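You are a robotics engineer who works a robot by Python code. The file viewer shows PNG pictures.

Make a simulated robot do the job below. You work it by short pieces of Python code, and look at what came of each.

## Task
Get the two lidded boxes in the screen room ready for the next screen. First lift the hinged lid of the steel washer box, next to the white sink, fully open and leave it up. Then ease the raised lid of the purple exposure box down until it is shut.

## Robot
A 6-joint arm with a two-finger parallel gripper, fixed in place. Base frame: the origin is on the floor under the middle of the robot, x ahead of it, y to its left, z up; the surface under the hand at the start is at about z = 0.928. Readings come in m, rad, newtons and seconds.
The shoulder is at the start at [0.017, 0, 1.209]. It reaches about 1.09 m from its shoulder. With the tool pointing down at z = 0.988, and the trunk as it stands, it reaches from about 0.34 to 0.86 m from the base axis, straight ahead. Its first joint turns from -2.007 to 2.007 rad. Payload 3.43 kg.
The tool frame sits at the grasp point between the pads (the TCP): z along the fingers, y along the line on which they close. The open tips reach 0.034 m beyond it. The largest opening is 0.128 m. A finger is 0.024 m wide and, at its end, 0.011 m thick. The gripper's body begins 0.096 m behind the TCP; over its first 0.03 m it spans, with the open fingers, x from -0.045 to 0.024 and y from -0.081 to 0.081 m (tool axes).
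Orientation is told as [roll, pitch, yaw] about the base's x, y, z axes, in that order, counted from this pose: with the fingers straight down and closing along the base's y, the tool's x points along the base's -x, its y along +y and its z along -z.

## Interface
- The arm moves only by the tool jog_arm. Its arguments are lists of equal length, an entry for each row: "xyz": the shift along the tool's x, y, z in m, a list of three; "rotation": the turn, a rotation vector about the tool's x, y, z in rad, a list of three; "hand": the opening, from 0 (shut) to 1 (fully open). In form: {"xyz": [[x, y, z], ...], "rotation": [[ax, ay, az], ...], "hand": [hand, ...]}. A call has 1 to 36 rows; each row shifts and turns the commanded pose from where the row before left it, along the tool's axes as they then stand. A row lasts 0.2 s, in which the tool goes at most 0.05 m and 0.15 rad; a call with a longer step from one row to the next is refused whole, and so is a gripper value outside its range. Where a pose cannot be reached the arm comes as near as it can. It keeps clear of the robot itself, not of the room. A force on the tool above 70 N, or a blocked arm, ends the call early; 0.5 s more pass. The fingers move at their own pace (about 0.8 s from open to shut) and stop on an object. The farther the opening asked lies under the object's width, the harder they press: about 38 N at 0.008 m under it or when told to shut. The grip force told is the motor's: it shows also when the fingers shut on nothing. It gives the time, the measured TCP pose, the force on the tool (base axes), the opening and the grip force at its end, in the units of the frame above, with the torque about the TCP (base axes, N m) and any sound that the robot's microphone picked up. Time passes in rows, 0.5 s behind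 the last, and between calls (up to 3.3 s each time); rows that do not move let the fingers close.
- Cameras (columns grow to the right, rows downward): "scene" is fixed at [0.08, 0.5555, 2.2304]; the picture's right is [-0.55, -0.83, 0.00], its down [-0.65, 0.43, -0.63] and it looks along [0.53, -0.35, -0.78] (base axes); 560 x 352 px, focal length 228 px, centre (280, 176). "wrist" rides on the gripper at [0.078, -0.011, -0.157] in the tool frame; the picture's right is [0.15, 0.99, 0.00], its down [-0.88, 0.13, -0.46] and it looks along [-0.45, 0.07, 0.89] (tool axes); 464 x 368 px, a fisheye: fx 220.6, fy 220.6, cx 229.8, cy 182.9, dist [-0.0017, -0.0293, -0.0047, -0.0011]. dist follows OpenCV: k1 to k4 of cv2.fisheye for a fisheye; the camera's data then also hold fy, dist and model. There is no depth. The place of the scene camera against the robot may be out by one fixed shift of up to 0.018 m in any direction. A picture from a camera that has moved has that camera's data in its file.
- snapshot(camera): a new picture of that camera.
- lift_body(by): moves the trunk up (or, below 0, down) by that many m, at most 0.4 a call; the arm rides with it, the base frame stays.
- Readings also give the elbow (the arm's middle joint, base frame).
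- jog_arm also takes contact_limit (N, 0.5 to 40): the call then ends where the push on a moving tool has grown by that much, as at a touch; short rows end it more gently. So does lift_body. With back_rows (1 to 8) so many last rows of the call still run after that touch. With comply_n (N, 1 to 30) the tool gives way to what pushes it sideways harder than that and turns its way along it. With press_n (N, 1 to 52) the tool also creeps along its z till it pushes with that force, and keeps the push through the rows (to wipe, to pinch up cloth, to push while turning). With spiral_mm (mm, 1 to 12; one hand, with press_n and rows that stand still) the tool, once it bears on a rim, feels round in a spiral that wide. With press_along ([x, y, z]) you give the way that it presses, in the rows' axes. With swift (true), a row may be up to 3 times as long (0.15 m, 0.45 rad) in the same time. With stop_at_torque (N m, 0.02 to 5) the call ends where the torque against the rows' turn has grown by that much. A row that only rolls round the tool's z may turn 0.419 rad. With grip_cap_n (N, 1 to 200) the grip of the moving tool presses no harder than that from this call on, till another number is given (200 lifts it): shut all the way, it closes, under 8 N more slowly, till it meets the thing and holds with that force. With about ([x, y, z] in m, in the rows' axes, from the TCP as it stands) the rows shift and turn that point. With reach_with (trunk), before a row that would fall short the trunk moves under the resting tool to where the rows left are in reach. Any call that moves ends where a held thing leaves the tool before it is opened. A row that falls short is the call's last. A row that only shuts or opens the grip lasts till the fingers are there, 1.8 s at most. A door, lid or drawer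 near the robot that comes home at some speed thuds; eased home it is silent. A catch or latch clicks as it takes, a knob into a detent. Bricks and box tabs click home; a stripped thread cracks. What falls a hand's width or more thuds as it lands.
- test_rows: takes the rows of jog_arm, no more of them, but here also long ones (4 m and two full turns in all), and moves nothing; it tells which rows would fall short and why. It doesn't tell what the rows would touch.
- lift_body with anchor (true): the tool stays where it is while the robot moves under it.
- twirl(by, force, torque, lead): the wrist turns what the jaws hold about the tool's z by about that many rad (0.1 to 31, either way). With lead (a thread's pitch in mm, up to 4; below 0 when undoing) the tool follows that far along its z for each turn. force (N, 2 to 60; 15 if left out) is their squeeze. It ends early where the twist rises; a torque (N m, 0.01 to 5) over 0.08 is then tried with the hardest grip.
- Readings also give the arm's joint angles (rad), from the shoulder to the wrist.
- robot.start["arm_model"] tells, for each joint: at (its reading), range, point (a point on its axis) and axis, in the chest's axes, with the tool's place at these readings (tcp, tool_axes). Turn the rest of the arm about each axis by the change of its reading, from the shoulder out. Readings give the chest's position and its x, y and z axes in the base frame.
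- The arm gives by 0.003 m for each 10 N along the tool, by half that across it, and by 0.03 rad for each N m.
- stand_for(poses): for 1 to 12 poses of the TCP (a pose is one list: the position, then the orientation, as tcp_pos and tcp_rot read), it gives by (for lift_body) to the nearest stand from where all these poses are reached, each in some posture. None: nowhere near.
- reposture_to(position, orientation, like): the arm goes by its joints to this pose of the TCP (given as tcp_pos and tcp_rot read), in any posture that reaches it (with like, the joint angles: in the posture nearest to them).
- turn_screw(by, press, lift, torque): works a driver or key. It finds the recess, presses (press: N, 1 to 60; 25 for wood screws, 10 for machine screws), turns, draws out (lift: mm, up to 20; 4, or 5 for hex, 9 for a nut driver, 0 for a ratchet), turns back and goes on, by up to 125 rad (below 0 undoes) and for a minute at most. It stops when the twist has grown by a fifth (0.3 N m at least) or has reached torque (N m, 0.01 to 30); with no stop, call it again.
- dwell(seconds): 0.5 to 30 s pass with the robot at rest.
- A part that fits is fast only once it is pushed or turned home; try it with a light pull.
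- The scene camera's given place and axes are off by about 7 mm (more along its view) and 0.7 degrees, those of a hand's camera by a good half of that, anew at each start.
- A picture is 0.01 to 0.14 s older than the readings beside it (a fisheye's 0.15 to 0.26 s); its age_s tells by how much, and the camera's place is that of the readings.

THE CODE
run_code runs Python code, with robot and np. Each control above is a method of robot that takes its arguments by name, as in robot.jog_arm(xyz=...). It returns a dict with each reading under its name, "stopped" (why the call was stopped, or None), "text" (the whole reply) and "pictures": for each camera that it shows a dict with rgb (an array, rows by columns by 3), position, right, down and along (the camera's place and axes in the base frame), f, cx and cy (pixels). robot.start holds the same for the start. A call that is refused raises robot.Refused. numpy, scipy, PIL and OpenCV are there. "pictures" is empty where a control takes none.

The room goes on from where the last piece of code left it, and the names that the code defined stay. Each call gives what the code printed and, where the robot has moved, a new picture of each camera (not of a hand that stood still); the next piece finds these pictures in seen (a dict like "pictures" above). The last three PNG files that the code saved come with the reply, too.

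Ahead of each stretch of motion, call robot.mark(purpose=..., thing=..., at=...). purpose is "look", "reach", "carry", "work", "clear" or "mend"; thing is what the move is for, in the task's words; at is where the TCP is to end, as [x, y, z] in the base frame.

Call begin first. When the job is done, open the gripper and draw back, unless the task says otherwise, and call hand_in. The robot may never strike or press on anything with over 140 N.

Request:
begin()

```text
The code runs in /workdir/runs/start0.
t: 0.0
tcp_pos: [0.6463, 0.1218, 1.332]
tcp_rot: [0.0, 0.002, -0.001]
force: [0.3, 0.3, 0.9]
moment: [0.06, 0.0, 0.02]
gripper_width: 0.128
grasp_force: 0.1
joint angles: [-0.192, 0.449, 0.0, 1.185, 0.0, 1.508, 0.192]
elbow: [0.2292, 0.0446, 1.5703]
trunk travel left (down, up): [-0.724, 0.066]
chest position: [0.0165, 0.0007, 1.21]
chest axes: [[1.0, 0.0, 0.0], [0.0, 1.0, 0.0], [0.0, 0.0, 1.0]]
at 0 s; pictures: scene, wrist
```

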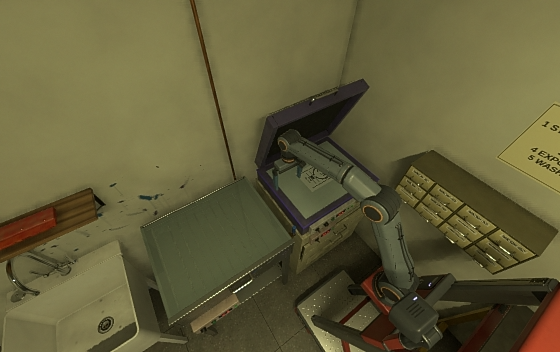

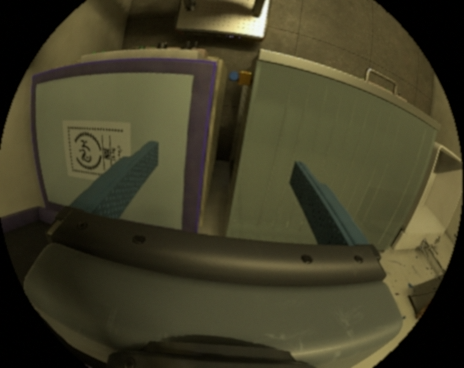

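```python
from PIL import Image
import json
s=robot.start
for k,v in s.items():
    if k!='pictures': print(k, v)
for c,p in s['pictures'].items():
    print(c,{k:v for k,v in p.items() if k!='rgb'})
def up(rgb,box,sc,name,gain=1.0):
    im=Image.fromarray(np.clip(rgb.astype(float)*gain,0,255).astype(np.uint8)).crop(box)
    im=im.resize((int(im.width*sc),int(im.height*sc)),Image.BICUBIC); im.save(name)
up(s['pictures']['scene']['rgb'],(120,160,320,350),5,'a.png',1.5)
up(s['pictures']['scene']['rgb'],(230,60,430,260),5,'b.png',1.5)
up(s['pictures']['wrist']['rgb'],(0,0,464,368),2.5,'c.png',1.5)
```

```text
stopped None
text t: 0.0
tcp_pos: [0.6463, 0.1218, 1.332]
tcp_rot: [0.0, 0.002, -0.001]
force: [0.3, 0.3, 0.9]
moment: [0.06, 0.0, 0.02]
gripper_width: 0.128
grasp_force: 0.1
joint angles: [-0.192, 0.449, 0.0, 1.185, 0.0, 1.508, 0.192]
elbow: [0.2292, 0.0446, 1.5703]
trunk travel left (down, up): [-0.724, 0.066]
chest position: [0.0165, 0.0007, 1.21]
chest axes: [[1.0, 0.0, 0.0], [0.0, 1.0, 0.0], [0.0, 0.0, 1.0]]
t 0.0
tcp_pos [0.6463, 0.1218, 1.332]
tcp_rot [0.0, 0.002, -0.001]
force [0.3, 0.3, 0.9]
moment [0.06, 0.0, 0.02]
gripper_width 0.128
grasp_force 0.1
joint angles [-0.192, 0.449, 0.0, 1.185, 0.0, 1.508, 0.192]
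elbow [0.2292, 0.0446, 1.5703]
trunk travel left (down, up) [-0.724, 0.066]
chest position [0.0165, 0.0007, 1.21]
chest axes [[1.0, 0.0, 0.0], [0.0, 1.0, 0.0], [0.0, 0.0, 1.0]]
arm_model {'at': [-0.19199, 0.44872, 0.0, 1.18473, 0.0, 1.50814, 0.19199], 'range': [[-1.95477, 1.95477], [-0.31416, 2.70526], [0.0, 0.0], [0.03491, 2.56563], [-2.86234, 2.86234], [-2.00713, 2.00713], [-3.00197, 3.00197]], 'point': [[0.0, 0.0, -0.0999], [0.0, -0.0001, 0.0001], [0.0536, 0.0104, 0.1136], [0.2151, 0.0417, 0.3607], [0.3493, 0.0678, 0.3933], [0.6291, 0.1222, 0.3754], [0.6291, 0.1222, 0.3054]], 'axis': [[0.0, 0.0, -1.0], [-0.1908, 0.9816, 0.0], [0.0, 0.0, 0.0], [-0.1908, 0.9816, 0.0], [0.9797, 0.1904, -0.0626], [-0.1908, 0.9816, 0.0], [0.0, 0.0, -1.0]], 'slides': [False, False, False, False, False, False, False], 'tcp': [0.6291, 0.1222, 0.1244], 'tool_axes': [[-1.0, 0.0001, 0.0], [0.0001, 1.0, 0.0], [0.0, 0.0, -1.0]]}
scene {'position': array([0.08  , 0.5555, 2.2304]), 'right': array([-0.5526, -0.8334,  0.    ]), 'down': array([-0.6463,  0.4285, -0.6314]), 'along': array([ 0.5262, -0.3489, -0.7754]), 'f': 228.0, 'cx': 280.0, 'cy': 176.0, 'age_s': 0.106}
wrist {'position': array([0.5672, 0.1098, 1.4887]), 'right': array([-1.470e-01,  9.891e-01,  2.000e-04]), 'down': array([0.8807, 0.1307, 0.4553]), 'along': array([ 0.4503,  0.0671, -0.8903]), 'f': 220.6, 'cx': 229.8, 'cy': 182.9, 'fy': 220.6, 'dist': array([-0.0017, -0.0293, -0.0047, -0.0011]), 'model': 'fisheye', 'age_s': 0.203}
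at 0 s; pictures: a.png, b.png, c.png
```

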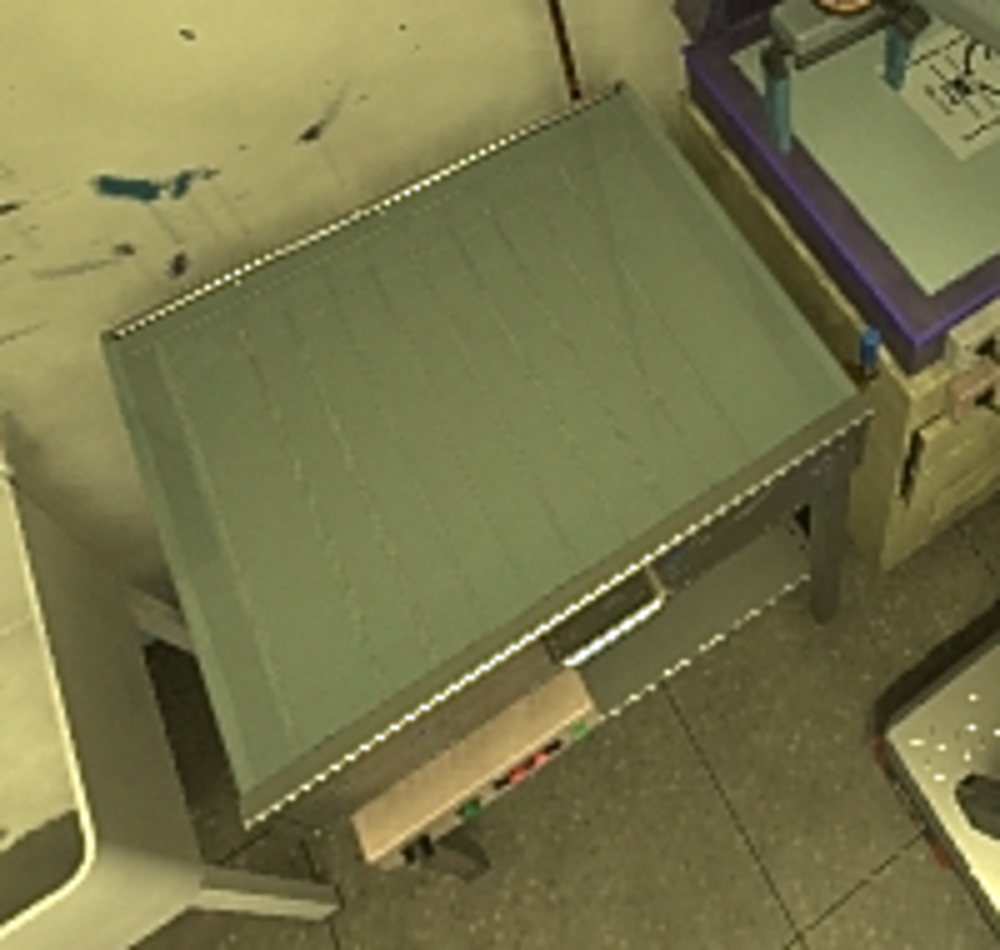

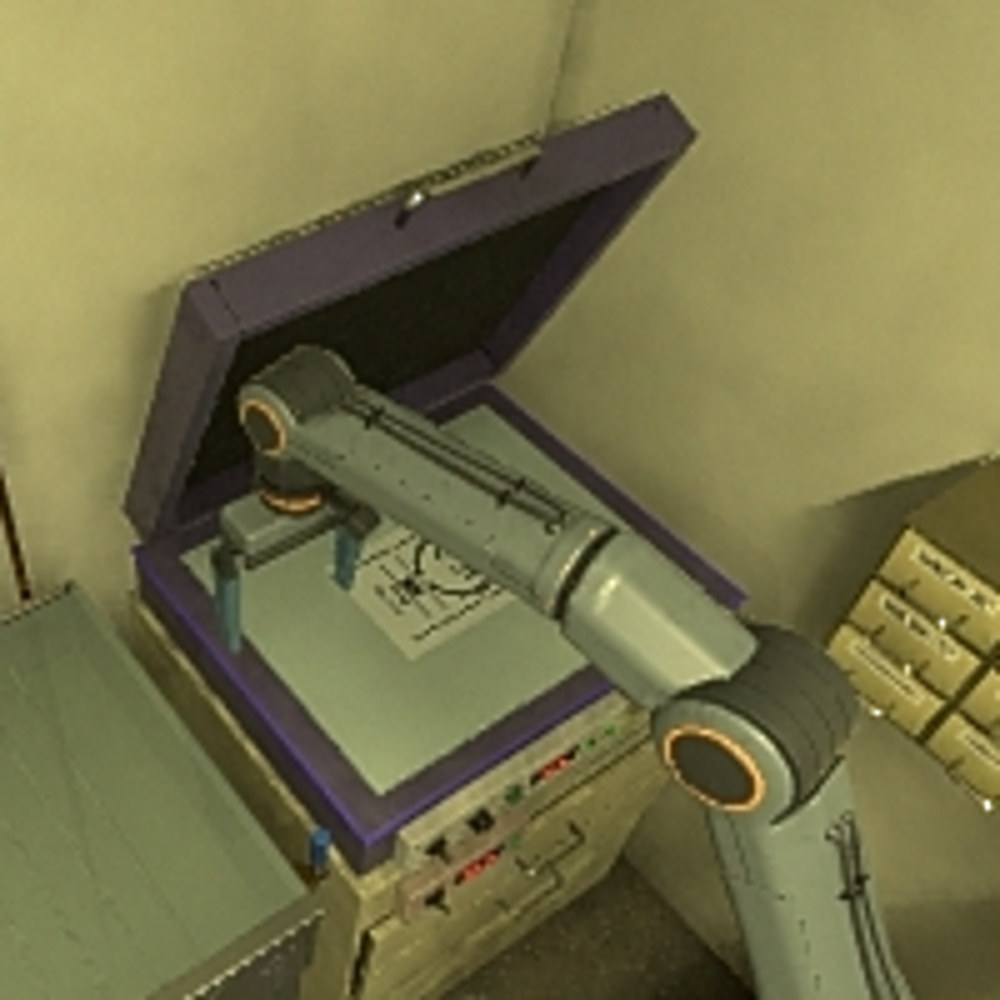

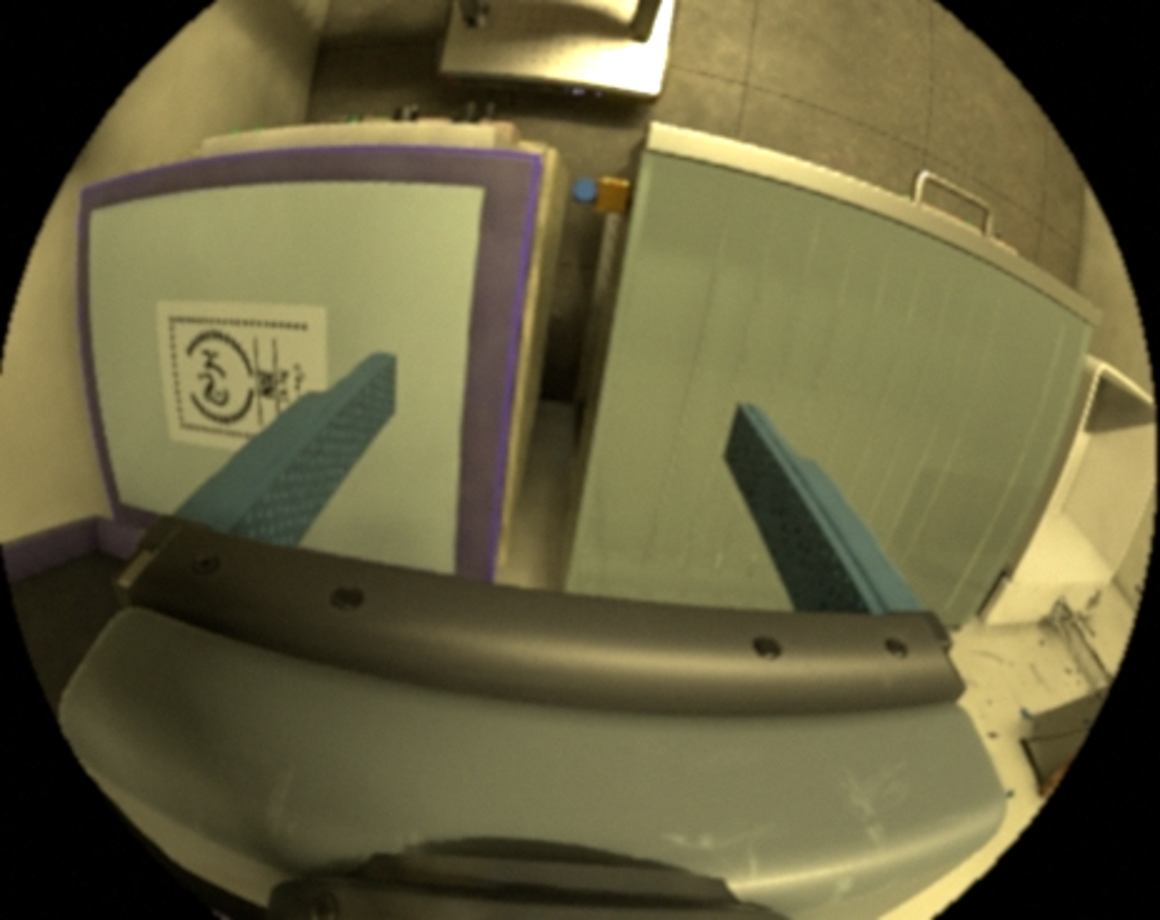

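```python
import cv2
from scipy.spatial.transform import Rotation as Rot
def ray(p,u,v):
    if p.get('model')=='fisheye':
        K=np.array([[p['f'],0,p['cx']],[0,p['fy'],p['cy']],[0,0,1.]])
        x=(u-p['cx'])/p['f']; y=(v-p['cy'])/p['fy']; td=np.hypot(x,y); k=p['dist']; th=td
        for _ in range(30):
            f=th*(1+k[0]*th**2+k[1]*th**4+k[2]*th**6+k[3]*th**8)-td
            df=1+3*k[0]*th**2+5*k[1]*th**4+7*k[2]*th**6+9*k[3]*th**8
            th-=f/df
        d=np.array([np.sin(th)*x/max(td,1e-9),np.sin(th)*y/max(td,1e-9),np.cos(th)])
    else:
        d=np.array([(u-p['cx'])/p['f'],(v-p['cy'])/p['f'],1.])
    w=d[0]*np.array(p['right'])+d[1]*np.array(p['down'])+d[2]*np.array(p['along'])
    return np.array(p['position']),w/np.linalg.norm(w)
def proj(p,X):
    X=np.atleast_2d(X)-p['position']
    x=X@p['right'];y=X@p['down'];z=X@p['along']
    if p.get('model')=='fisheye':
        r=np.hypot(x,y);th=np.arctan2(r,z);k=p['dist']
        td=th*(1+k[0]*th**2+k[1]*th**4+k[2]*th**6+k[3]*th**8)
        return np.c_[p['cx']+p['f']*td*x/r,p['cy']+p['fy']*td*y/r]
    return np.c_[p['cx']+p['f']*x/z,p['cy']+p['f']*y/z]
def tri(rs):
    A=np.zeros((3,3));b=np.zeros(3)
    for o,d in rs:
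        M=np.eye(3)-np.outer(d,d);A+=M;b+=M@o
    X=np.linalg.solve(A,b)
    return X,[float(np.linalg.norm(np.cross(X-o,d))) for o,d in rs]
def onz(r,z):
    o,d=r;return o+d*(z-o[2])/d[2]
S0=s['pictures']['scene'];W0=s['pictures']['wrist']
A=lambda x,y:ray(S0,120+x/5-.5,160+y/5-.5)
B=lambda x,y:ray(S0,230+x/5-.5,60+y/5-.5)
C=lambda x,y:ray(W0,x/2.5-.5,y/2.5-.5)
np.set_printoptions(precision=4,suppress=True)
for n,a,c in [('lid FR',A(872,408),C(650,124)),('lid FL',A(247,826),C(1102,315)),('handle R',A(662,598),C(922,174)),('handle L',A(566,662),C(992,207)),('handle R base',A(648,566),C(915,203)),('hLbase',A(548,636),C(987,236)),('blue',A(870,337),C(585,190)),('purple FL',B(367,842),C(541,156)),('purple FR',B(745,602),C(82,191)),('glass FL',B(381,796),C(484,187)),('glass BR',B(483,405),C(120,503)),('paper',B(412,660),C(327,307)),('lid BL',A(105,340),C(975,622))]:
    print(n,*tri([a,c]))
for n,a in [('BL',A(105,340)),('BR',A(624,88)),('FR',A(872,408)),('FL',A(247,826))]:
    print(n,onz(a,0.928),onz(a,0.95))
# several snapshots to average the grain
ims=[robot.snapshot(camera='scene') for _ in range(8)]
print(ims[0].keys())
```

```text
lid FR [0.4874 0.1754 0.947 ] [0.009860922044322278, 0.009860922044322417]
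lid FL [0.4822 0.9192 0.9421] [0.0036963080530097937, 0.003696308053010044]
handle R [0.4434 0.4873 0.9327] [0.007172694790642246, 0.007172694790642254]
handle L [0.4405 0.6009 0.9418] [0.0073087774492100535, 0.007308777449209985]
handle R base [0.4811 0.4844 0.9317] [0.006759122232908742, 0.006759122232908819]
hLbase [0.4776 0.607  0.9327] [0.005533831359578713, 0.005533831359578896]
blue [0.5637 0.1243 0.9455] [0.009137606196521384, 0.009137606196521382]
purple FL [0.533  0.0763 0.9326] [0.007199713324213573, 0.007199713324213457]
purple FR [ 0.5332 -0.5965  0.9367] [0.002210558436913378, 0.0022105584369135974]
glass FL [0.5702 0.027  0.9438] [0.007182762850683685, 0.0071827628506835085]
glass BR [ 1.02   -0.526   0.9737] [0.013175827142296223, 0.013175827142296157]
paper [ 0.6911 -0.1093  0.9942] [0.005191488149669041, 0.005191488149669077]
lid BL [1.076  0.9163 0.9432] [0.008822144068503774, 0.008822144068503712]
BL [1.0991 0.9212 0.928 ] [1.0819 0.9151 0.95  ]
BR [1.0999 0.1935 0.928 ] [1.0827 0.1997 0.95  ]
FR [0.4997 0.1775 0.928 ] [0.4926 0.1839 0.95  ]
FL [0.4902 0.9248 0.928 ] [0.4833 0.9186 0.95  ]
dict_keys(['stopped', 'text', 'taken', 'pictures'])
at 0 s; pictures: none, as the robot has not moved
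```

```python
def avg(cam,n=12):
    ps=[robot.snapshot(camera=cam)['pictures'][cam] for _ in range(n)]
    p=dict(ps[-1]);p['rgb']=np.mean([q['rgb'].astype(float) for q in ps],0);return p
Sa=avg('scene');Wa=avg('wrist')
print({k:v for k,v in Wa.items() if k!='rgb'})
def up(rgb,box,sc,name,gain=1.0,gam=1.0):
    a=np.clip((rgb.astype(float)/255*gain),0,1)**gam*255
    im=Image.fromarray(a.astype(np.uint8)).crop(box)
    im=im.resize((int(im.width*sc),int(im.height*sc)),Image.LANCZOS); im.save(name)
up(Sa['rgb'],(245,70,375,190),8,'a.png',1.6,0.8)
up(Sa['rgb'],(0,0,560,352),2.5,'b.png',1.5,0.9)
up(Wa['rgb'],(340,50,440,130),10,'c.png',1.4)
```

```text
{'position': array([0.5672, 0.1098, 1.4887]), 'right': array([-0.147 ,  0.9891,  0.0002]), 'down': array([0.8807, 0.1307, 0.4553]), 'along': array([ 0.4503,  0.0671, -0.8903]), 'f': 220.6, 'cx': 229.8, 'cy': 182.9, 'fy': 220.6, 'dist': array([-0.0017, -0.0293, -0.0047, -0.0011]), 'model': 'fisheye', 'age_s': 0.203}
at 0 s; pictures: a.png, b.png, c.png
```

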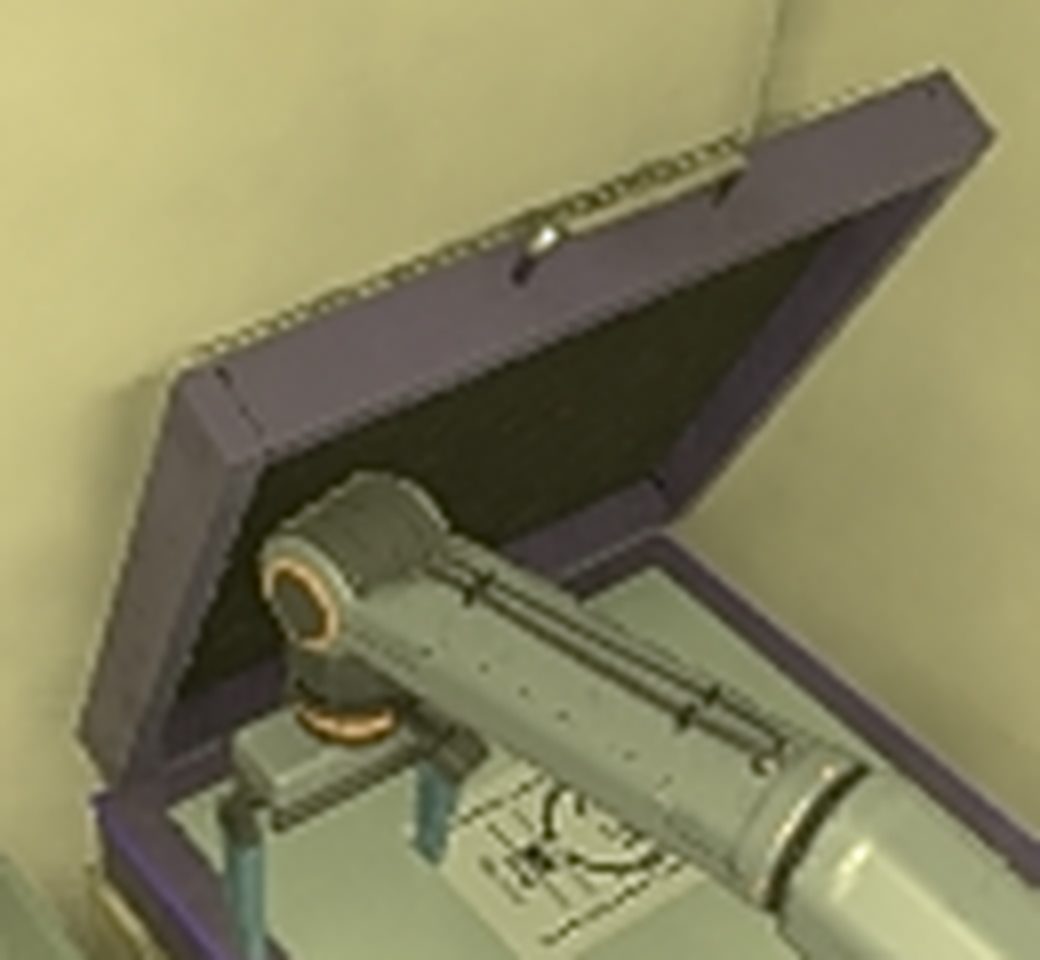

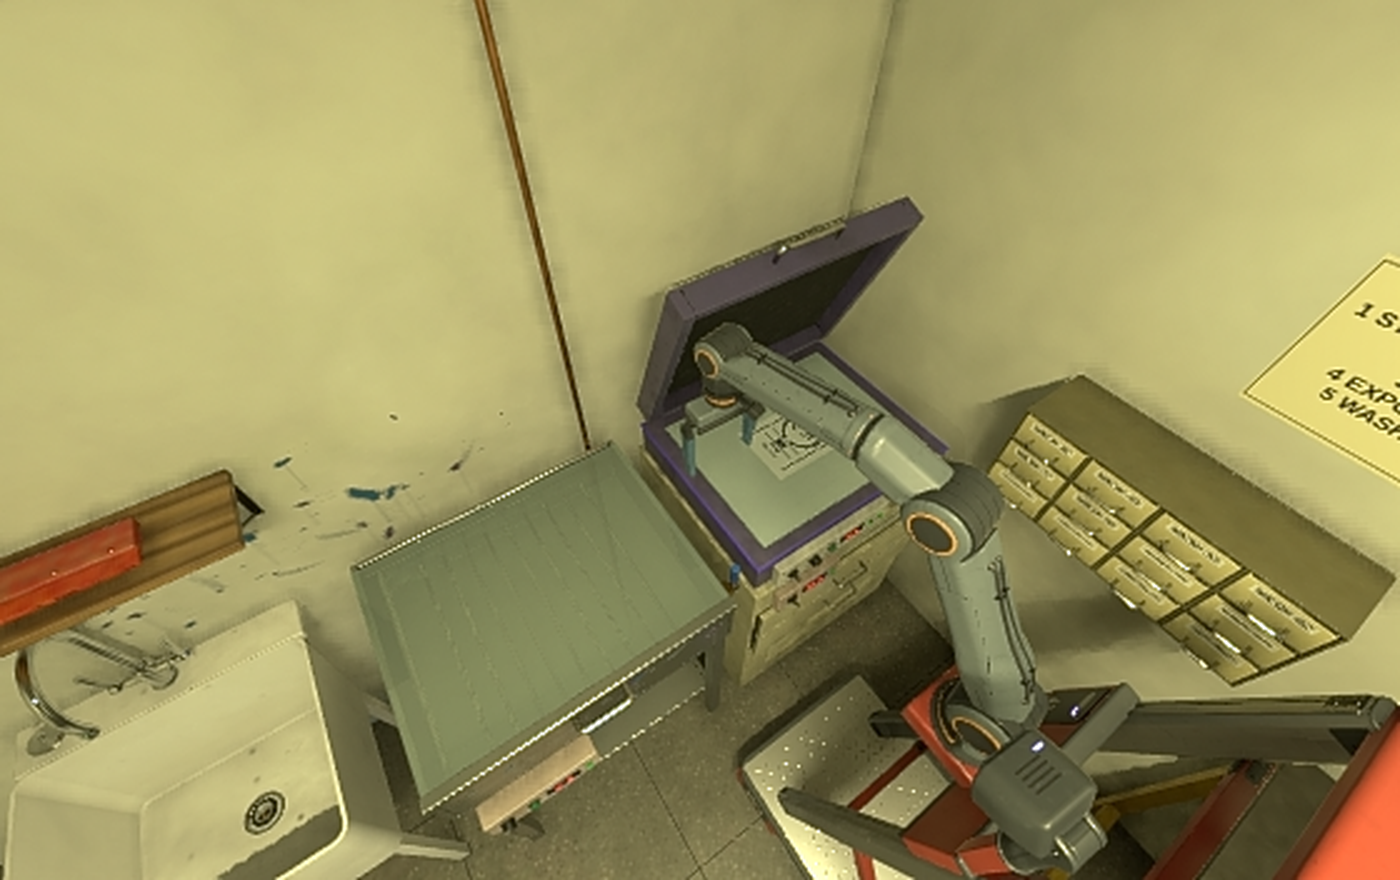

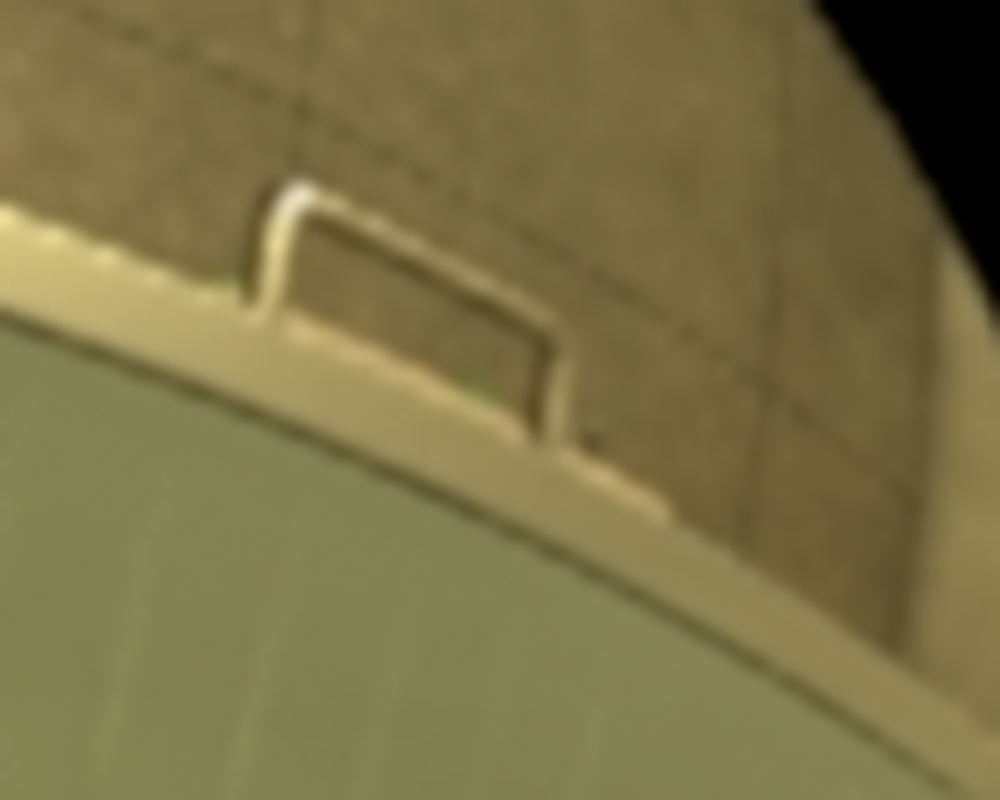

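```python
def ony(r,y):
    o,d=r;return o+d*(y-o[1])/d[1]
def onx(r,x):
    o,d=r;return o+d*(x-o[0])/d[0]
D=lambda x,y:ray(S0,245+x/8-.5,70+y/8-.5)
print('FL',onz(B(367,842),0.928),'FR',onz(B(745,602),0.928),'BL',onz(D(93,800),0.928),'BR',onz(D(662,530),0.928))
for n,q in [('lowfront',(238,465)),('topfront',(178,378)),('topback',(80,740)),('lowback',(115,790))]:
    print(n,ony(D(*q),0.08))
for n,q in [('lowfront',(996,133)),('topfront',(945,68)),('lowback',(675,520))]:
    print(n,ony(D(*q),-0.60))
for y in (-0.17,-0.18,-0.19): print('hL',ony(D(545,235),y),ony(D(518,278),y))
for y in (-0.33,-0.34,-0.35): print('hR',ony(D(742,160),y),ony(D(720,200),y))
for n,q in [('pFL',(541,156)),('pFR',(82,191)),('wFR',(650,124)),('wFL',(1102,315)),('hR',(922,174)),('hL',(992,207))]:
    print(n,onz(C(*q),0.928))
E=lambda x,y:ray(S0,x/2.5-.5,y/2.5-.5)
print('floor wall',onz(E(882,578),0),onz(E(950,645),0))
for q in [(1081,376),(1030,412),(1390,575),(1345,640),(1232,685),(988,470)]:
    print(q,ony(E(*q),-0.5),ony(E(*q),-0.7))
```

```text
FL [0.5385 0.0807 0.928 ] FR [ 0.5379 -0.6068  0.928 ] BL [1.116  0.0846 0.928 ] BR [ 1.1114 -0.6161  0.928 ]
lowfront [0.849  0.08   1.5021]
topfront [0.9186 0.08   1.5246]
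topback [1.1384 0.08   0.9883]
lowback [1.0756 0.08   0.978 ]
lowfront [ 0.8547 -0.6     1.5088]
topfront [ 0.9154 -0.6     1.533 ]
lowback [ 1.0825 -0.6     0.9701]
hL [ 0.8678 -0.17    1.5656] [ 0.8891 -0.17    1.522 ]
hL [ 0.8787 -0.18    1.5564] [ 0.9002 -0.18    1.5123]
hL [ 0.8895 -0.19    1.5473] [ 0.9114 -0.19    1.5025]
hR [ 0.8573 -0.33    1.572 ] [ 0.8693 -0.33    1.5363]
hR [ 0.866  -0.34    1.5646] [ 0.8783 -0.34    1.5285]
hR [ 0.8748 -0.35    1.5572] [ 0.8872 -0.35    1.5206]
pFL [0.5286 0.07   0.928 ]
pFR [ 0.5316 -0.6045  0.928 ]
wFR [0.478  0.1698 0.928 ]
wFL [0.477  0.9366 0.928 ]
hR [0.4369 0.4854 0.928 ]
hL [0.4316 0.6077 0.928 ]
floor wall [ 0.5514 -0.6726  0.    ] [ 0.2004 -0.6909  0.    ]
(1081, 376) [ 0.3369 -0.5     1.4518] [ 0.3856 -0.7     1.3043]
(1030, 412) [ 0.3783 -0.5     1.3095] [ 0.4348 -0.7     1.135 ]
(1390, 575) [-0.1665 -0.5     1.4539] [-0.2132 -0.7     1.3068]
(1345, 640) [-0.2191 -0.5     1.3092] [-0.2758 -0.7     1.1347]
(1232, 685) [-0.2167 -0.5     1.0586] [-0.273  -0.7     0.8366]
(988, 470) [ 0.3848 -0.5     1.0891] [ 0.4426 -0.7     0.8728]
at 0 s; pictures: none, as the robot has not moved
```

```python
from scipy.optimize import least_squares
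from scipy.spatial.transform import Slerp
M=s['arm_model'];at=np.array(M['at']);PT=np.array(M['point']);AX=np.array(M['axis']);RG=np.array(M['range'])
idx=[0,1,3,4,5,6]
def fk(q,chest=np.array([0.0165,0.0007,1.21]),pts=False):
    R=np.eye(3);t=np.zeros(3);P=[]
    for i in range(7):
        P.append(R@PT[i]+t+chest)
        if i==2: continue
        Ri=Rot.from_rotvec(AX[i]/np.linalg.norm(AX[i])*(q[i]-at[i])).as_matrix()
        t=t+R@(PT[i]-Ri@PT[i]);R=R@Ri
    p=R@np.array(M['tcp'])+t+chest;Rt=R@np.array(M['tool_axes']).T
    return (p,Rt,P) if pts else (p,Rt)
def ik(p,R,q0,cz=1.21):
    ch=np.array([0.0165,0.0007,cz])
    def f(x):
        q=np.zeros(7);q[idx]=x;pp,RR=fk(q,ch)
        return np.r_[pp-p,0.3*Rot.from_matrix(RR@R.T).as_rotvec()]
    r=least_squares(f,np.clip(np.array(q0)[idx],RG[idx,0]+1e-4,RG[idx,1]-1e-4),bounds=(RG[idx,0],RG[idx,1]))
    q=np.zeros(7);q[idx]=r.x;return q,np.linalg.norm(r.fun)
R0=np.diag([-1.,1,-1])
def Rof(rpy): return Rot.from_euler('xyz',rpy).as_matrix()@R0
def rpyof(R): return Rot.from_matrix(R@R0.T).as_euler('xyz')
def Rg(phi,psi,side=1):
    # phi: pitch down (deg), psi: yaw about the closing axis (deg); side=1 camera on the left
    Bm=np.array([[0,side,0],[0,0,side],[1,0,0]],float).T
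    return Rot.from_euler('y',phi,degrees=True).as_matrix()@Rot.from_euler('z',psi,degrees=True).as_matrix()@Bm
def arc(H,b0,th):
    return H+Rot.from_euler('y',th,degrees=True).apply(b0-H)
q0=np.array(s['joint angles']);p0=np.array(s['tcp_pos']);Rs=Rof(s['tcp_rot'])
Hw=np.array([1.09,0.53,0.94]);bw=np.array([0.437,0.53,0.93])
Hp=np.array([1.095,-0.26,0.935]);bp=np.array([0.872,-0.26,1.56])
print('closed purple',arc(Hp,bp,-67))
for side in (1,-1):
    print('side',side)
    q=q0.copy();R1=Rg(0,20,side);p1=bw-0.014*R1[:,2]
    sl=Slerp([0,1],Rot.from_matrix([Rs,R1]))
    for t in np.linspace(0,1,11):
        q,e=ik(p0+(p1-p0)*t,sl(t).as_matrix(),q)
        print(round(t,1),q,round(e,4))
    for th in range(0,85,5):
        R=Rg(0,20,side);q,e=ik(arc(Hw,bw,th)-0.014*R[:,2],R,q)
        if th%10==0 or th>55: print('w',th,q,round(e,4))
    q=q0.copy();q[6]=-side*1.5
    for th in range(0,70,10):
        R=Rg(25-th*0.3,0,side);q,e=ik(arc(Hp,bp,-th)-0.014*R[:,2],R,q);print('p',th,q,round(e,4))
```

```text
closed purple [ 0.4326 -0.26    0.9739]
side 1
0.0 [-0.1899  0.4512  0.      1.1866  0.0004  1.5057  0.1908] 0.0
0.1 [-0.2176  0.3386  0.      1.4561  0.1127  1.2233  0.2816] 0.0
0.2 [-0.2568  0.2547  0.      1.6947  0.2331  0.9326  0.3342] 0.0
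0.3 [-0.3123  0.203   0.      1.9079  0.3996  0.6293  0.3263] 0.0
0.4 [-0.3893  0.1934  0.      2.0924  0.7803  0.3235  0.1027] 0.0
0.5 [-0.4924  0.2402  0.      2.2381  2.2993  0.2122 -1.2476] 0.0
0.6 [-0.5659  0.3491  0.      2.3162  2.8623  0.4977 -1.6733] 0.0208
0.7 [-0.5836  0.5042  0.      2.3344  2.8623  0.8071 -1.6174] 0.0661
0.8 [-0.6052  0.7024  0.      2.3076  2.8623  1.1263 -1.5934] 0.1116
0.9 [-0.6361  0.9244  0.      2.2265  2.8623  1.4264 -1.591 ] 0.1564
1.0 [-0.677   1.1399  0.      2.09    2.8623  1.6676 -1.5989] 0.2007
w 0 [-0.677   1.1399  0.      2.09    2.8623  1.6677 -1.5989] 0.2007
w 10 [-0.6726  0.8293  0.      2.2315  2.8623  1.48   -1.5445] 0.1985
w 20 [-0.6667  0.5198  0.      2.2471  2.8623  1.1442 -1.4505] 0.1885
w 30 [-0.6616  0.3203  0.      2.1315  2.8623  0.7931 -1.3659] 0.1695
w 40 [-0.647   0.2658  0.      1.9205  2.8623  0.5156 -1.3167] 0.1449
w 50 [-0.6215  0.3249  0.      1.6348  2.8623  0.2922 -1.2924] 0.1176
w 60 [-0.5907  0.4814  0.      1.2568  2.8623  0.0817 -1.2827] 0.0885
w 65 [-0.6828  0.6073  0.      1.0705  1.2721 -0.3499  0.3167] 0.0
w 70 [-0.638   0.762   0.      0.7528  1.7571 -0.2942 -0.1945] 0.0
w 75 [-0.5944  1.0471  0.      0.1949  2.4767 -0.3911 -0.9473] 0.0139
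w 80 [-0.5515  1.0651  0.      0.1949  2.5261 -0.3094 -0.9886] 0.0592
p 0 [ 0.4005  0.5942  0.      0.7438 -2.612  -0.7748 -2.1442] 0.0
p 10 [ 0.4766  0.2561  0.      1.4002 -2.1895 -0.5494 -2.6371] 0.0
p 20 [ 0.5589  0.0697  0.      1.7722 -1.8761 -0.533  -3.002 ] 0.0197
p 30 [ 0.6188 -0.058   0.      2.0033 -1.8981 -0.537  -3.002 ] 0.0741
p 40 [ 0.6572 -0.1401  0.      2.2006 -1.9217 -0.5017 -3.002 ] 0.1322
p 50 [ 0.6643 -0.1564  0.      2.3483 -1.9461 -0.4283 -3.002 ] 0.1949
p 60 [ 0.6511 -0.0569  0.      2.4033 -1.975  -0.3488 -3.002 ] 0.2619
side -1
0.0 [-0.1899  0.4512  0.      1.1866  0.0004  1.5057  0.1908] 0.0
0.1 [-0.313   0.3438  0.      1.4498 -0.1413  1.2346  0.2063] 0.0
0.2 [-0.4434  0.281   0.      1.6637 -0.3316  0.9993  0.3015] 0.0
0.3 [-0.5773  0.2629  0.      1.8381 -0.6064  0.817   0.5015] 0.0
0.4 [-0.7094  0.2923  0.      1.9739 -0.9798  0.7225  0.8138] 0.0
0.5 [-0.8337  0.3701  0.      2.0687 -1.3791  0.7439  1.1598] 0.0
0.6 [-0.9447  0.4912  0.      2.1197 -1.6944  0.8629  1.4216] 0.0
0.7 [-1.0383  0.6438  0.      2.1262 -1.9054  1.0319  1.5667] 0.0
0.8 [-1.1121  0.8126  0.      2.0914 -2.0504  1.2118  1.6172] 0.0
0.9 [-1.1653  0.9831  0.      2.0213 -2.1692  1.38    1.5956] 0.0
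1.0 [-1.1984  1.1458  0.      1.9231 -2.2909  1.5227  1.5161] 0.0
w 0 [-1.1984  1.1458  0.      1.9231 -2.2909  1.5227  1.5161] 0.0
w 10 [-1.1824  0.8782  0.      2.061  -2.2981  1.4352  1.42  ] 0.0
w 20 [-1.1293  0.6351  0.      2.1019 -2.3193  1.2872  1.2781] 0.0
w 30 [-1.0463  0.4563  0.      2.0413 -2.3331  1.0924  1.1215] 0.0
w 40 [-0.944   0.3718  0.      1.8853 -2.3234  0.8754  0.9708] 0.0
w 50 [-0.8353  0.3885  0.      1.6417 -2.2689  0.656   0.8139] 0.0
w 60 [-0.7311  0.505   0.      1.2994 -2.0937  0.4447  0.5682] 0.0
w 65 [-0.6829  0.6073  0.      1.0704 -1.8694  0.3499  0.3166] 0.0
w 70 [-0.6381  0.762   0.      0.7527 -1.3843  0.2942 -0.1947] 0.0
w 75 [-0.5944  1.0471  0.      0.1948 -0.6649  0.3912 -0.9474] 0.0139
w 80 [-0.5515  1.0651  0.      0.1948 -0.6154  0.3095 -0.9887] 0.0592
p 0 [ 0.4006  0.5942  0.      0.7437  0.5296  0.7749 -2.1442] 0.0
p 10 [ 0.4767  0.2561  0.      1.4002  0.9521  0.5495 -2.6372] 0.0
p 20 [ 0.5591  0.0697  0.      1.7723  1.2654  0.533  -3.002 ] 0.0197
p 30 [ 0.6189 -0.058   0.      2.0034  1.2434  0.5371 -3.002 ] 0.0741
p 40 [ 0.6574 -0.1401  0.      2.2007  1.2198  0.5018 -3.002 ] 0.1322
p 50 [ 0.6645 -0.1564  0.      2.3483  1.1955  0.4284 -3.002 ] 0.1949
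p 60 [ 0.6512 -0.0569  0.      2.4033  1.1665  0.3487 -3.002 ] 0.2619
at 0 s; pictures: none, as the robot has not moved
```

```python
cmd={'p':p0.copy(),'R':Rs.copy()}
def rows(poses,p=None,R=None):
    p=cmd['p'] if p is None else p;R=cmd['R'] if R is None else R
    xyz=[];rot=[]
    for pp,RR in poses:
        xyz.append((R.T@(pp-p)).tolist());rot.append(Rot.from_matrix(R.T@RR).as_rotvec().tolist());p,R=pp,RR
    return xyz,rot
LOG=[]
def go(poses,hand,test=False,**kw):
    xyz,rot=rows(poses)
    h=[float(hand)]*len(xyz) if np.isscalar(hand) else [float(x) for x in hand]
    print('rows',len(xyz),'max step',np.linalg.norm(xyz,axis=1).max().round(4),np.linalg.norm(rot,axis=1).max().round(3))
    if test:
        r=robot.test_rows(xyz=xyz,rotation=rot,hand=h);print(r['text']);return r
    r=robot.jog_arm(xyz=xyz,rotation=rot,hand=h,**kw);print(r['text']);LOG.append(r)
    if r['stopped'] is None: cmd['p'],cmd['R']=poses[-1][0].copy(),poses[-1][1].copy()
    else: cmd['p'],cmd['R']=np.array(r['tcp_pos']),Rof(r['tcp_rot'])
    print('meas-cmd',np.array(r['tcp_pos'])-cmd['p'],Rot.from_matrix(Rof(r['tcp_rot'])@cmd['R'].T).as_rotvec())
    return r
def ease(n,a=3,b=3):
    v=np.array([min(1,(i+1)/(a+1),(n-i)/(b+1)) for i in range(n)]);return np.cumsum(v)/v.sum()
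def bez(P,t):
    P=[np.array(x,float) for x in P]
    while len(P)>1:P=[a+(b-a)*t for a,b in zip(P,P[1:])]
    return P[0]
def sweep(P,Ra,Rb,n,a=3,b=3):
    sl=Slerp([0,1],Rot.from_matrix([Ra,Rb]))
    return [(bez(P,t),sl(min(t,1)).as_matrix()) for t in ease(n,a,b)]
R1=Rg(0,20,-1);pre=bw-0.09*R1[:,2]+[0,0,0.0]
path=sweep([p0,[0.46,0.36,1.19],[0.34,0.49,0.99],pre],Rs,R1,22)
q=q0
for pp,RR in path[1::2]:
    q,e=ik(pp,RR,q);print(pp,q,round(e,4))
t=go(path,0.45,test=True);print({k:v for k,v in t.items() if k!='text'})
```

```text
[0.6246 0.1495 1.3149] [-0.261   0.3779  0.      1.3377 -0.0531  1.3813  0.213 ] 0.0
[0.5764 0.2102 1.2734] [-0.4375  0.265   0.      1.611  -0.2094  1.1381  0.321 ] 0.0
[0.526  0.2727 1.224 ] [-0.6476  0.2193  0.      1.8323 -0.4625  0.9388  0.5451] 0.0
[0.481  0.3278 1.1738] [-0.8497  0.2532  0.      1.9797 -0.7896  0.8411  0.8567] 0.0
[0.442  0.3754 1.1243] [-1.0271  0.353   0.      2.0651 -1.1234  0.8512  1.1751] 0.0
[0.4093 0.4155 1.0769] [-1.17    0.4971  0.      2.1003 -1.3955  0.941   1.4176] 0.0
[0.3835 0.4479 1.0328] [-1.2746  0.6609  0.      2.1002 -1.6003  1.0726  1.5649] 0.0
[0.365  0.4725 0.9936] [-1.3403  0.8248  0.      2.0814 -1.7676  1.2222  1.6353] 0.0
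[0.3542 0.4893 0.9605] [-1.3655  0.9755  0.      2.059  -1.9281  1.3807  1.6487] 0.0
[0.3516 0.4976 0.9377] [-1.3511  1.0898  0.      2.0453 -2.0827  1.5255  1.6217] 0.0
[0.3524 0.4992 0.93  ] [-1.3332  1.1326  0.      2.0425 -2.1572  1.5893  1.5987] 0.0
rows 22 max step 0.0497 0.121
every row is in reach
{'stopped': None, 'every row is in reach': '', 'pictures': {}}
at 0 s; pictures: scene, wrist
```

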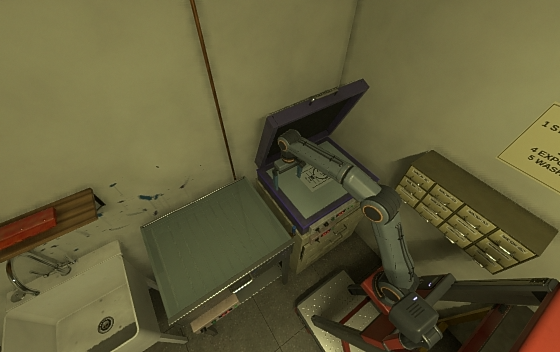

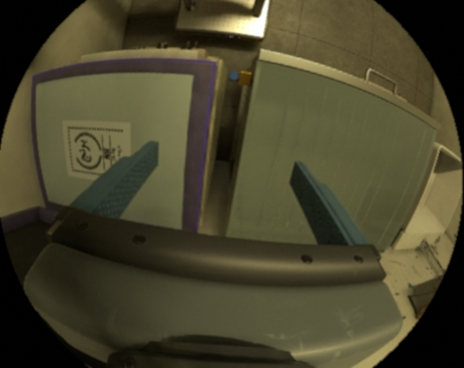

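```python
path=sweep([p0,[0.46,0.36,1.19],[0.34,0.49,0.99],pre],Rs,R1,23)
robot.mark(purpose='reach',thing='handle of the steel washer box lid',at=pre.tolist())
r=go(path,np.linspace(1,0.45,23))
W1=avg('wrist',8);S1=avg('scene',8)
up(W1['rgb'],(0,0,464,368),2.5,'c.png',1.4)
up(S1['rgb'],(120,160,320,350),5,'a.png',1.5)
```

```text
rows 23 max step 0.0473 0.115
t: 5.1
tcp_pos: [0.3515, 0.499, 0.9291]
tcp_rot: [-1.57, -0.002, 1.92]
force: [1.0, -0.4, -0.6]
moment: [-0.02, 0.01, -0.01]
gripper_width: 0.058
grasp_force: 0.0
joint angles: [-1.335, 1.127, 0.0, 2.046, -2.155, 1.587, 1.599]
elbow: [0.1099, 0.3857, 1.3501]
joints allow a turn about the tool's z of: [1.396, -4.538]
trunk travel left (down, up): [-0.724, 0.066]
chest position: [0.0165, 0.0008, 1.21]
chest axes: [[1.0, 0.0, 0.0], [0.0, 1.0, -0.0002], [0.0, 0.0002, 1.0]]
meas-cmd [-0.0009 -0.0002 -0.0009] [0.0016 0.0014 0.0001]
at 5 s; pictures: scene, wrist, c.png, a.png
```

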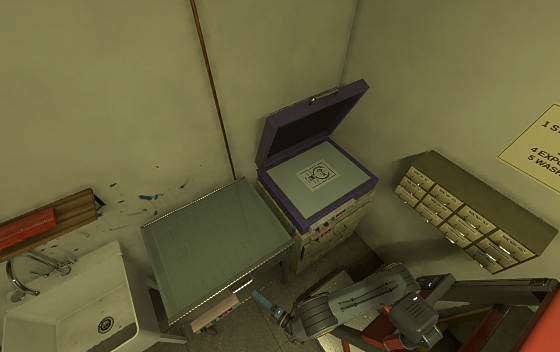

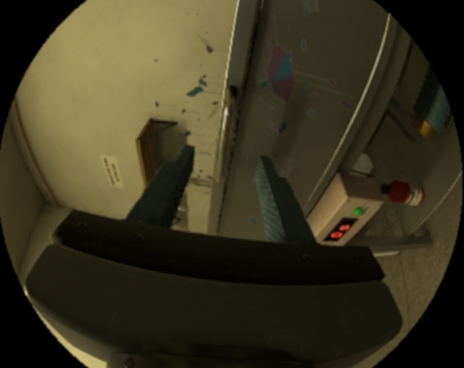

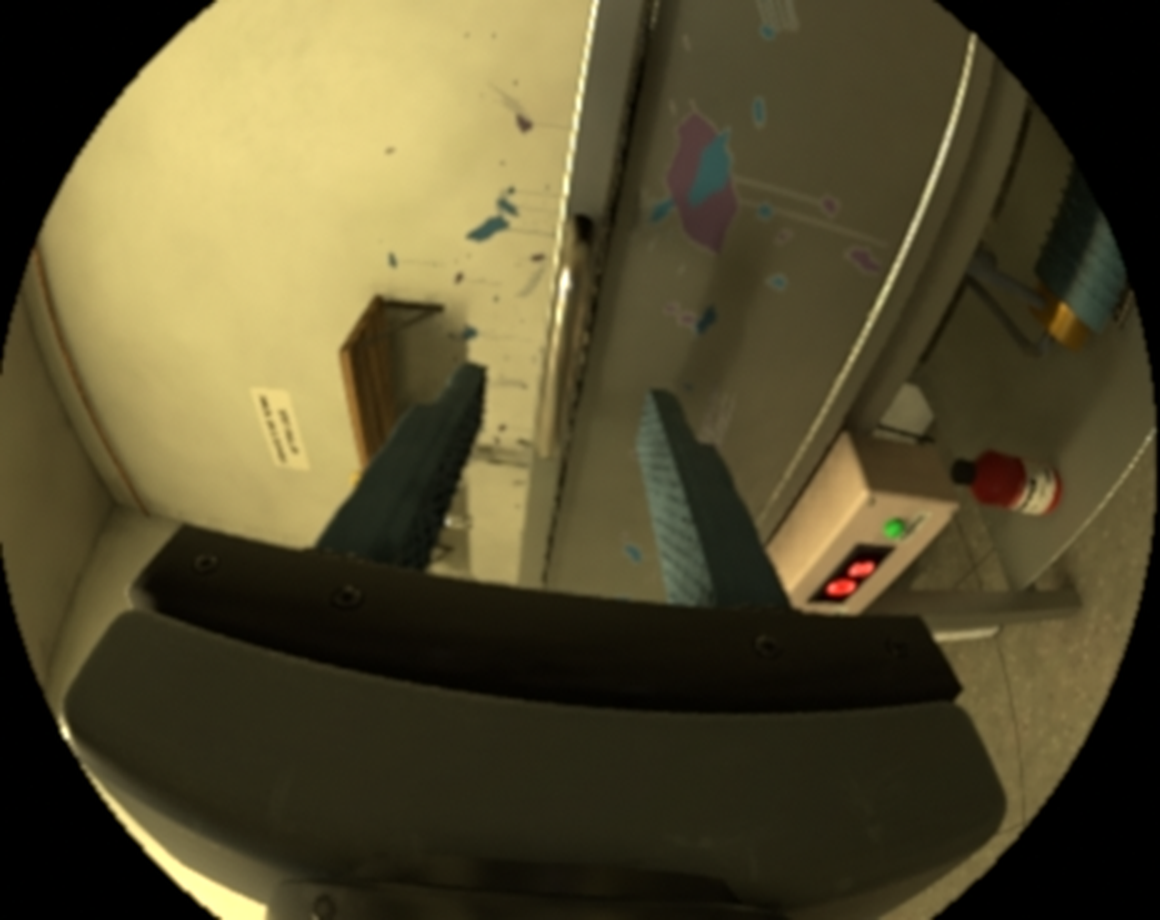

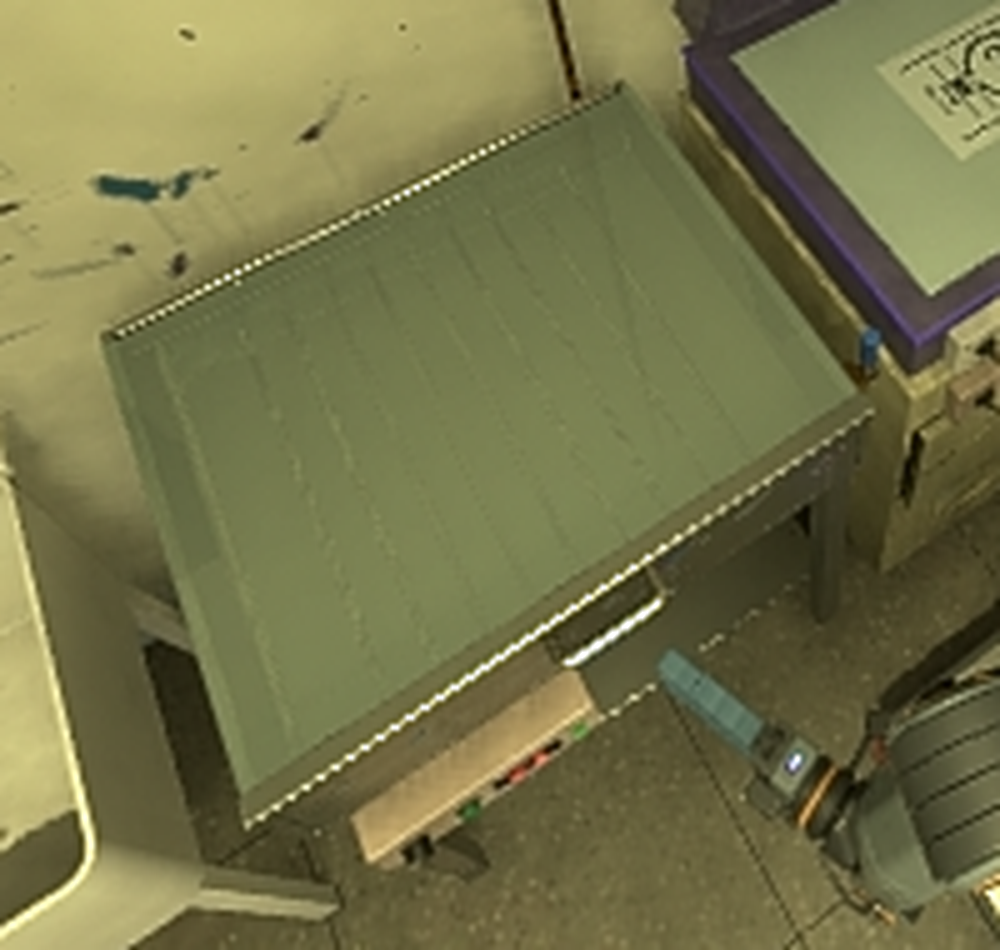

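```python
from PIL import ImageDraw
def over(p,box,sc,name,pts=(),lines=(),gain=1.5,gam=0.85):
    a=np.clip((p['rgb'].astype(float)/255*gain),0,1)**gam*255
    im=Image.fromarray(a.astype(np.uint8)).crop(box);im=im.resize((int(im.width*sc),int(im.height*sc)),Image.LANCZOS)
    d=ImageDraw.Draw(im)
    T=lambda X:(proj(p,np.array(X))+.5-np.array(box[:2]))*sc
    for X in pts:
        u,v=T(X)[0];d.ellipse([u-3,v-3,u+3,v+3],outline='red')
    for a_,b_ in lines:
        uv=T(np.linspace(a_,b_,20));d.line([tuple(x) for x in uv],fill='red')
    im.save(name)
def tips(r):
    p=np.array(r['tcp_pos']);R=Rof(r['tcp_rot']);w=r['gripper_width']/2
    return [p+R@np.array([x,y*w,0.034]) for x in(-.012,.012) for y in(-1,1)]
F=lambda x,y:ray(W1,x/2.5-.5,y/2.5-.5)
print('hR',tri([C(922,174),F(565,277)]),'hL',tri([C(992,207),F(545,452)]),'base',tri([C(915,203),F(584,225)]))
print('splat',tri([A(128,187),F(487,229)]),tri([A(312,132),F(524,122)]),tri([A(180,265),F(537,258)]))
r1=r
over(W1,(170,70,290,200),8,'a.png',pts=tips(r1)+[bw])
over(S1,(220,260,300,330),12,'b.png',pts=tips(r1)+[bw])
up(S1['rgb'],(240,70,390,250),6,'c.png',1.6,0.8)
```

```text
hR (array([0.438 , 0.4812, 0.9391]), [0.0029191260211544725, 0.00291912602115442]) hL (array([0.4367, 0.5937, 0.9401]), [0.0029556024243506426, 0.0029556024243504605]) base (array([0.4769, 0.4759, 0.936 ]), [0.00092409522716155, 0.0009240952271616742])
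splat (array([1.1676, 0.8016, 1.0919]), [0.005259001651499011, 0.005259001651499092]) (array([1.17  , 0.5909, 1.0438]), [0.006690245751381331, 0.006690245751381209]) (array([1.1011, 0.8063, 0.9918]), [0.004472165496921356, 0.004472165496921515])
at 5 s; pictures: a.png, b.png, c.png
```

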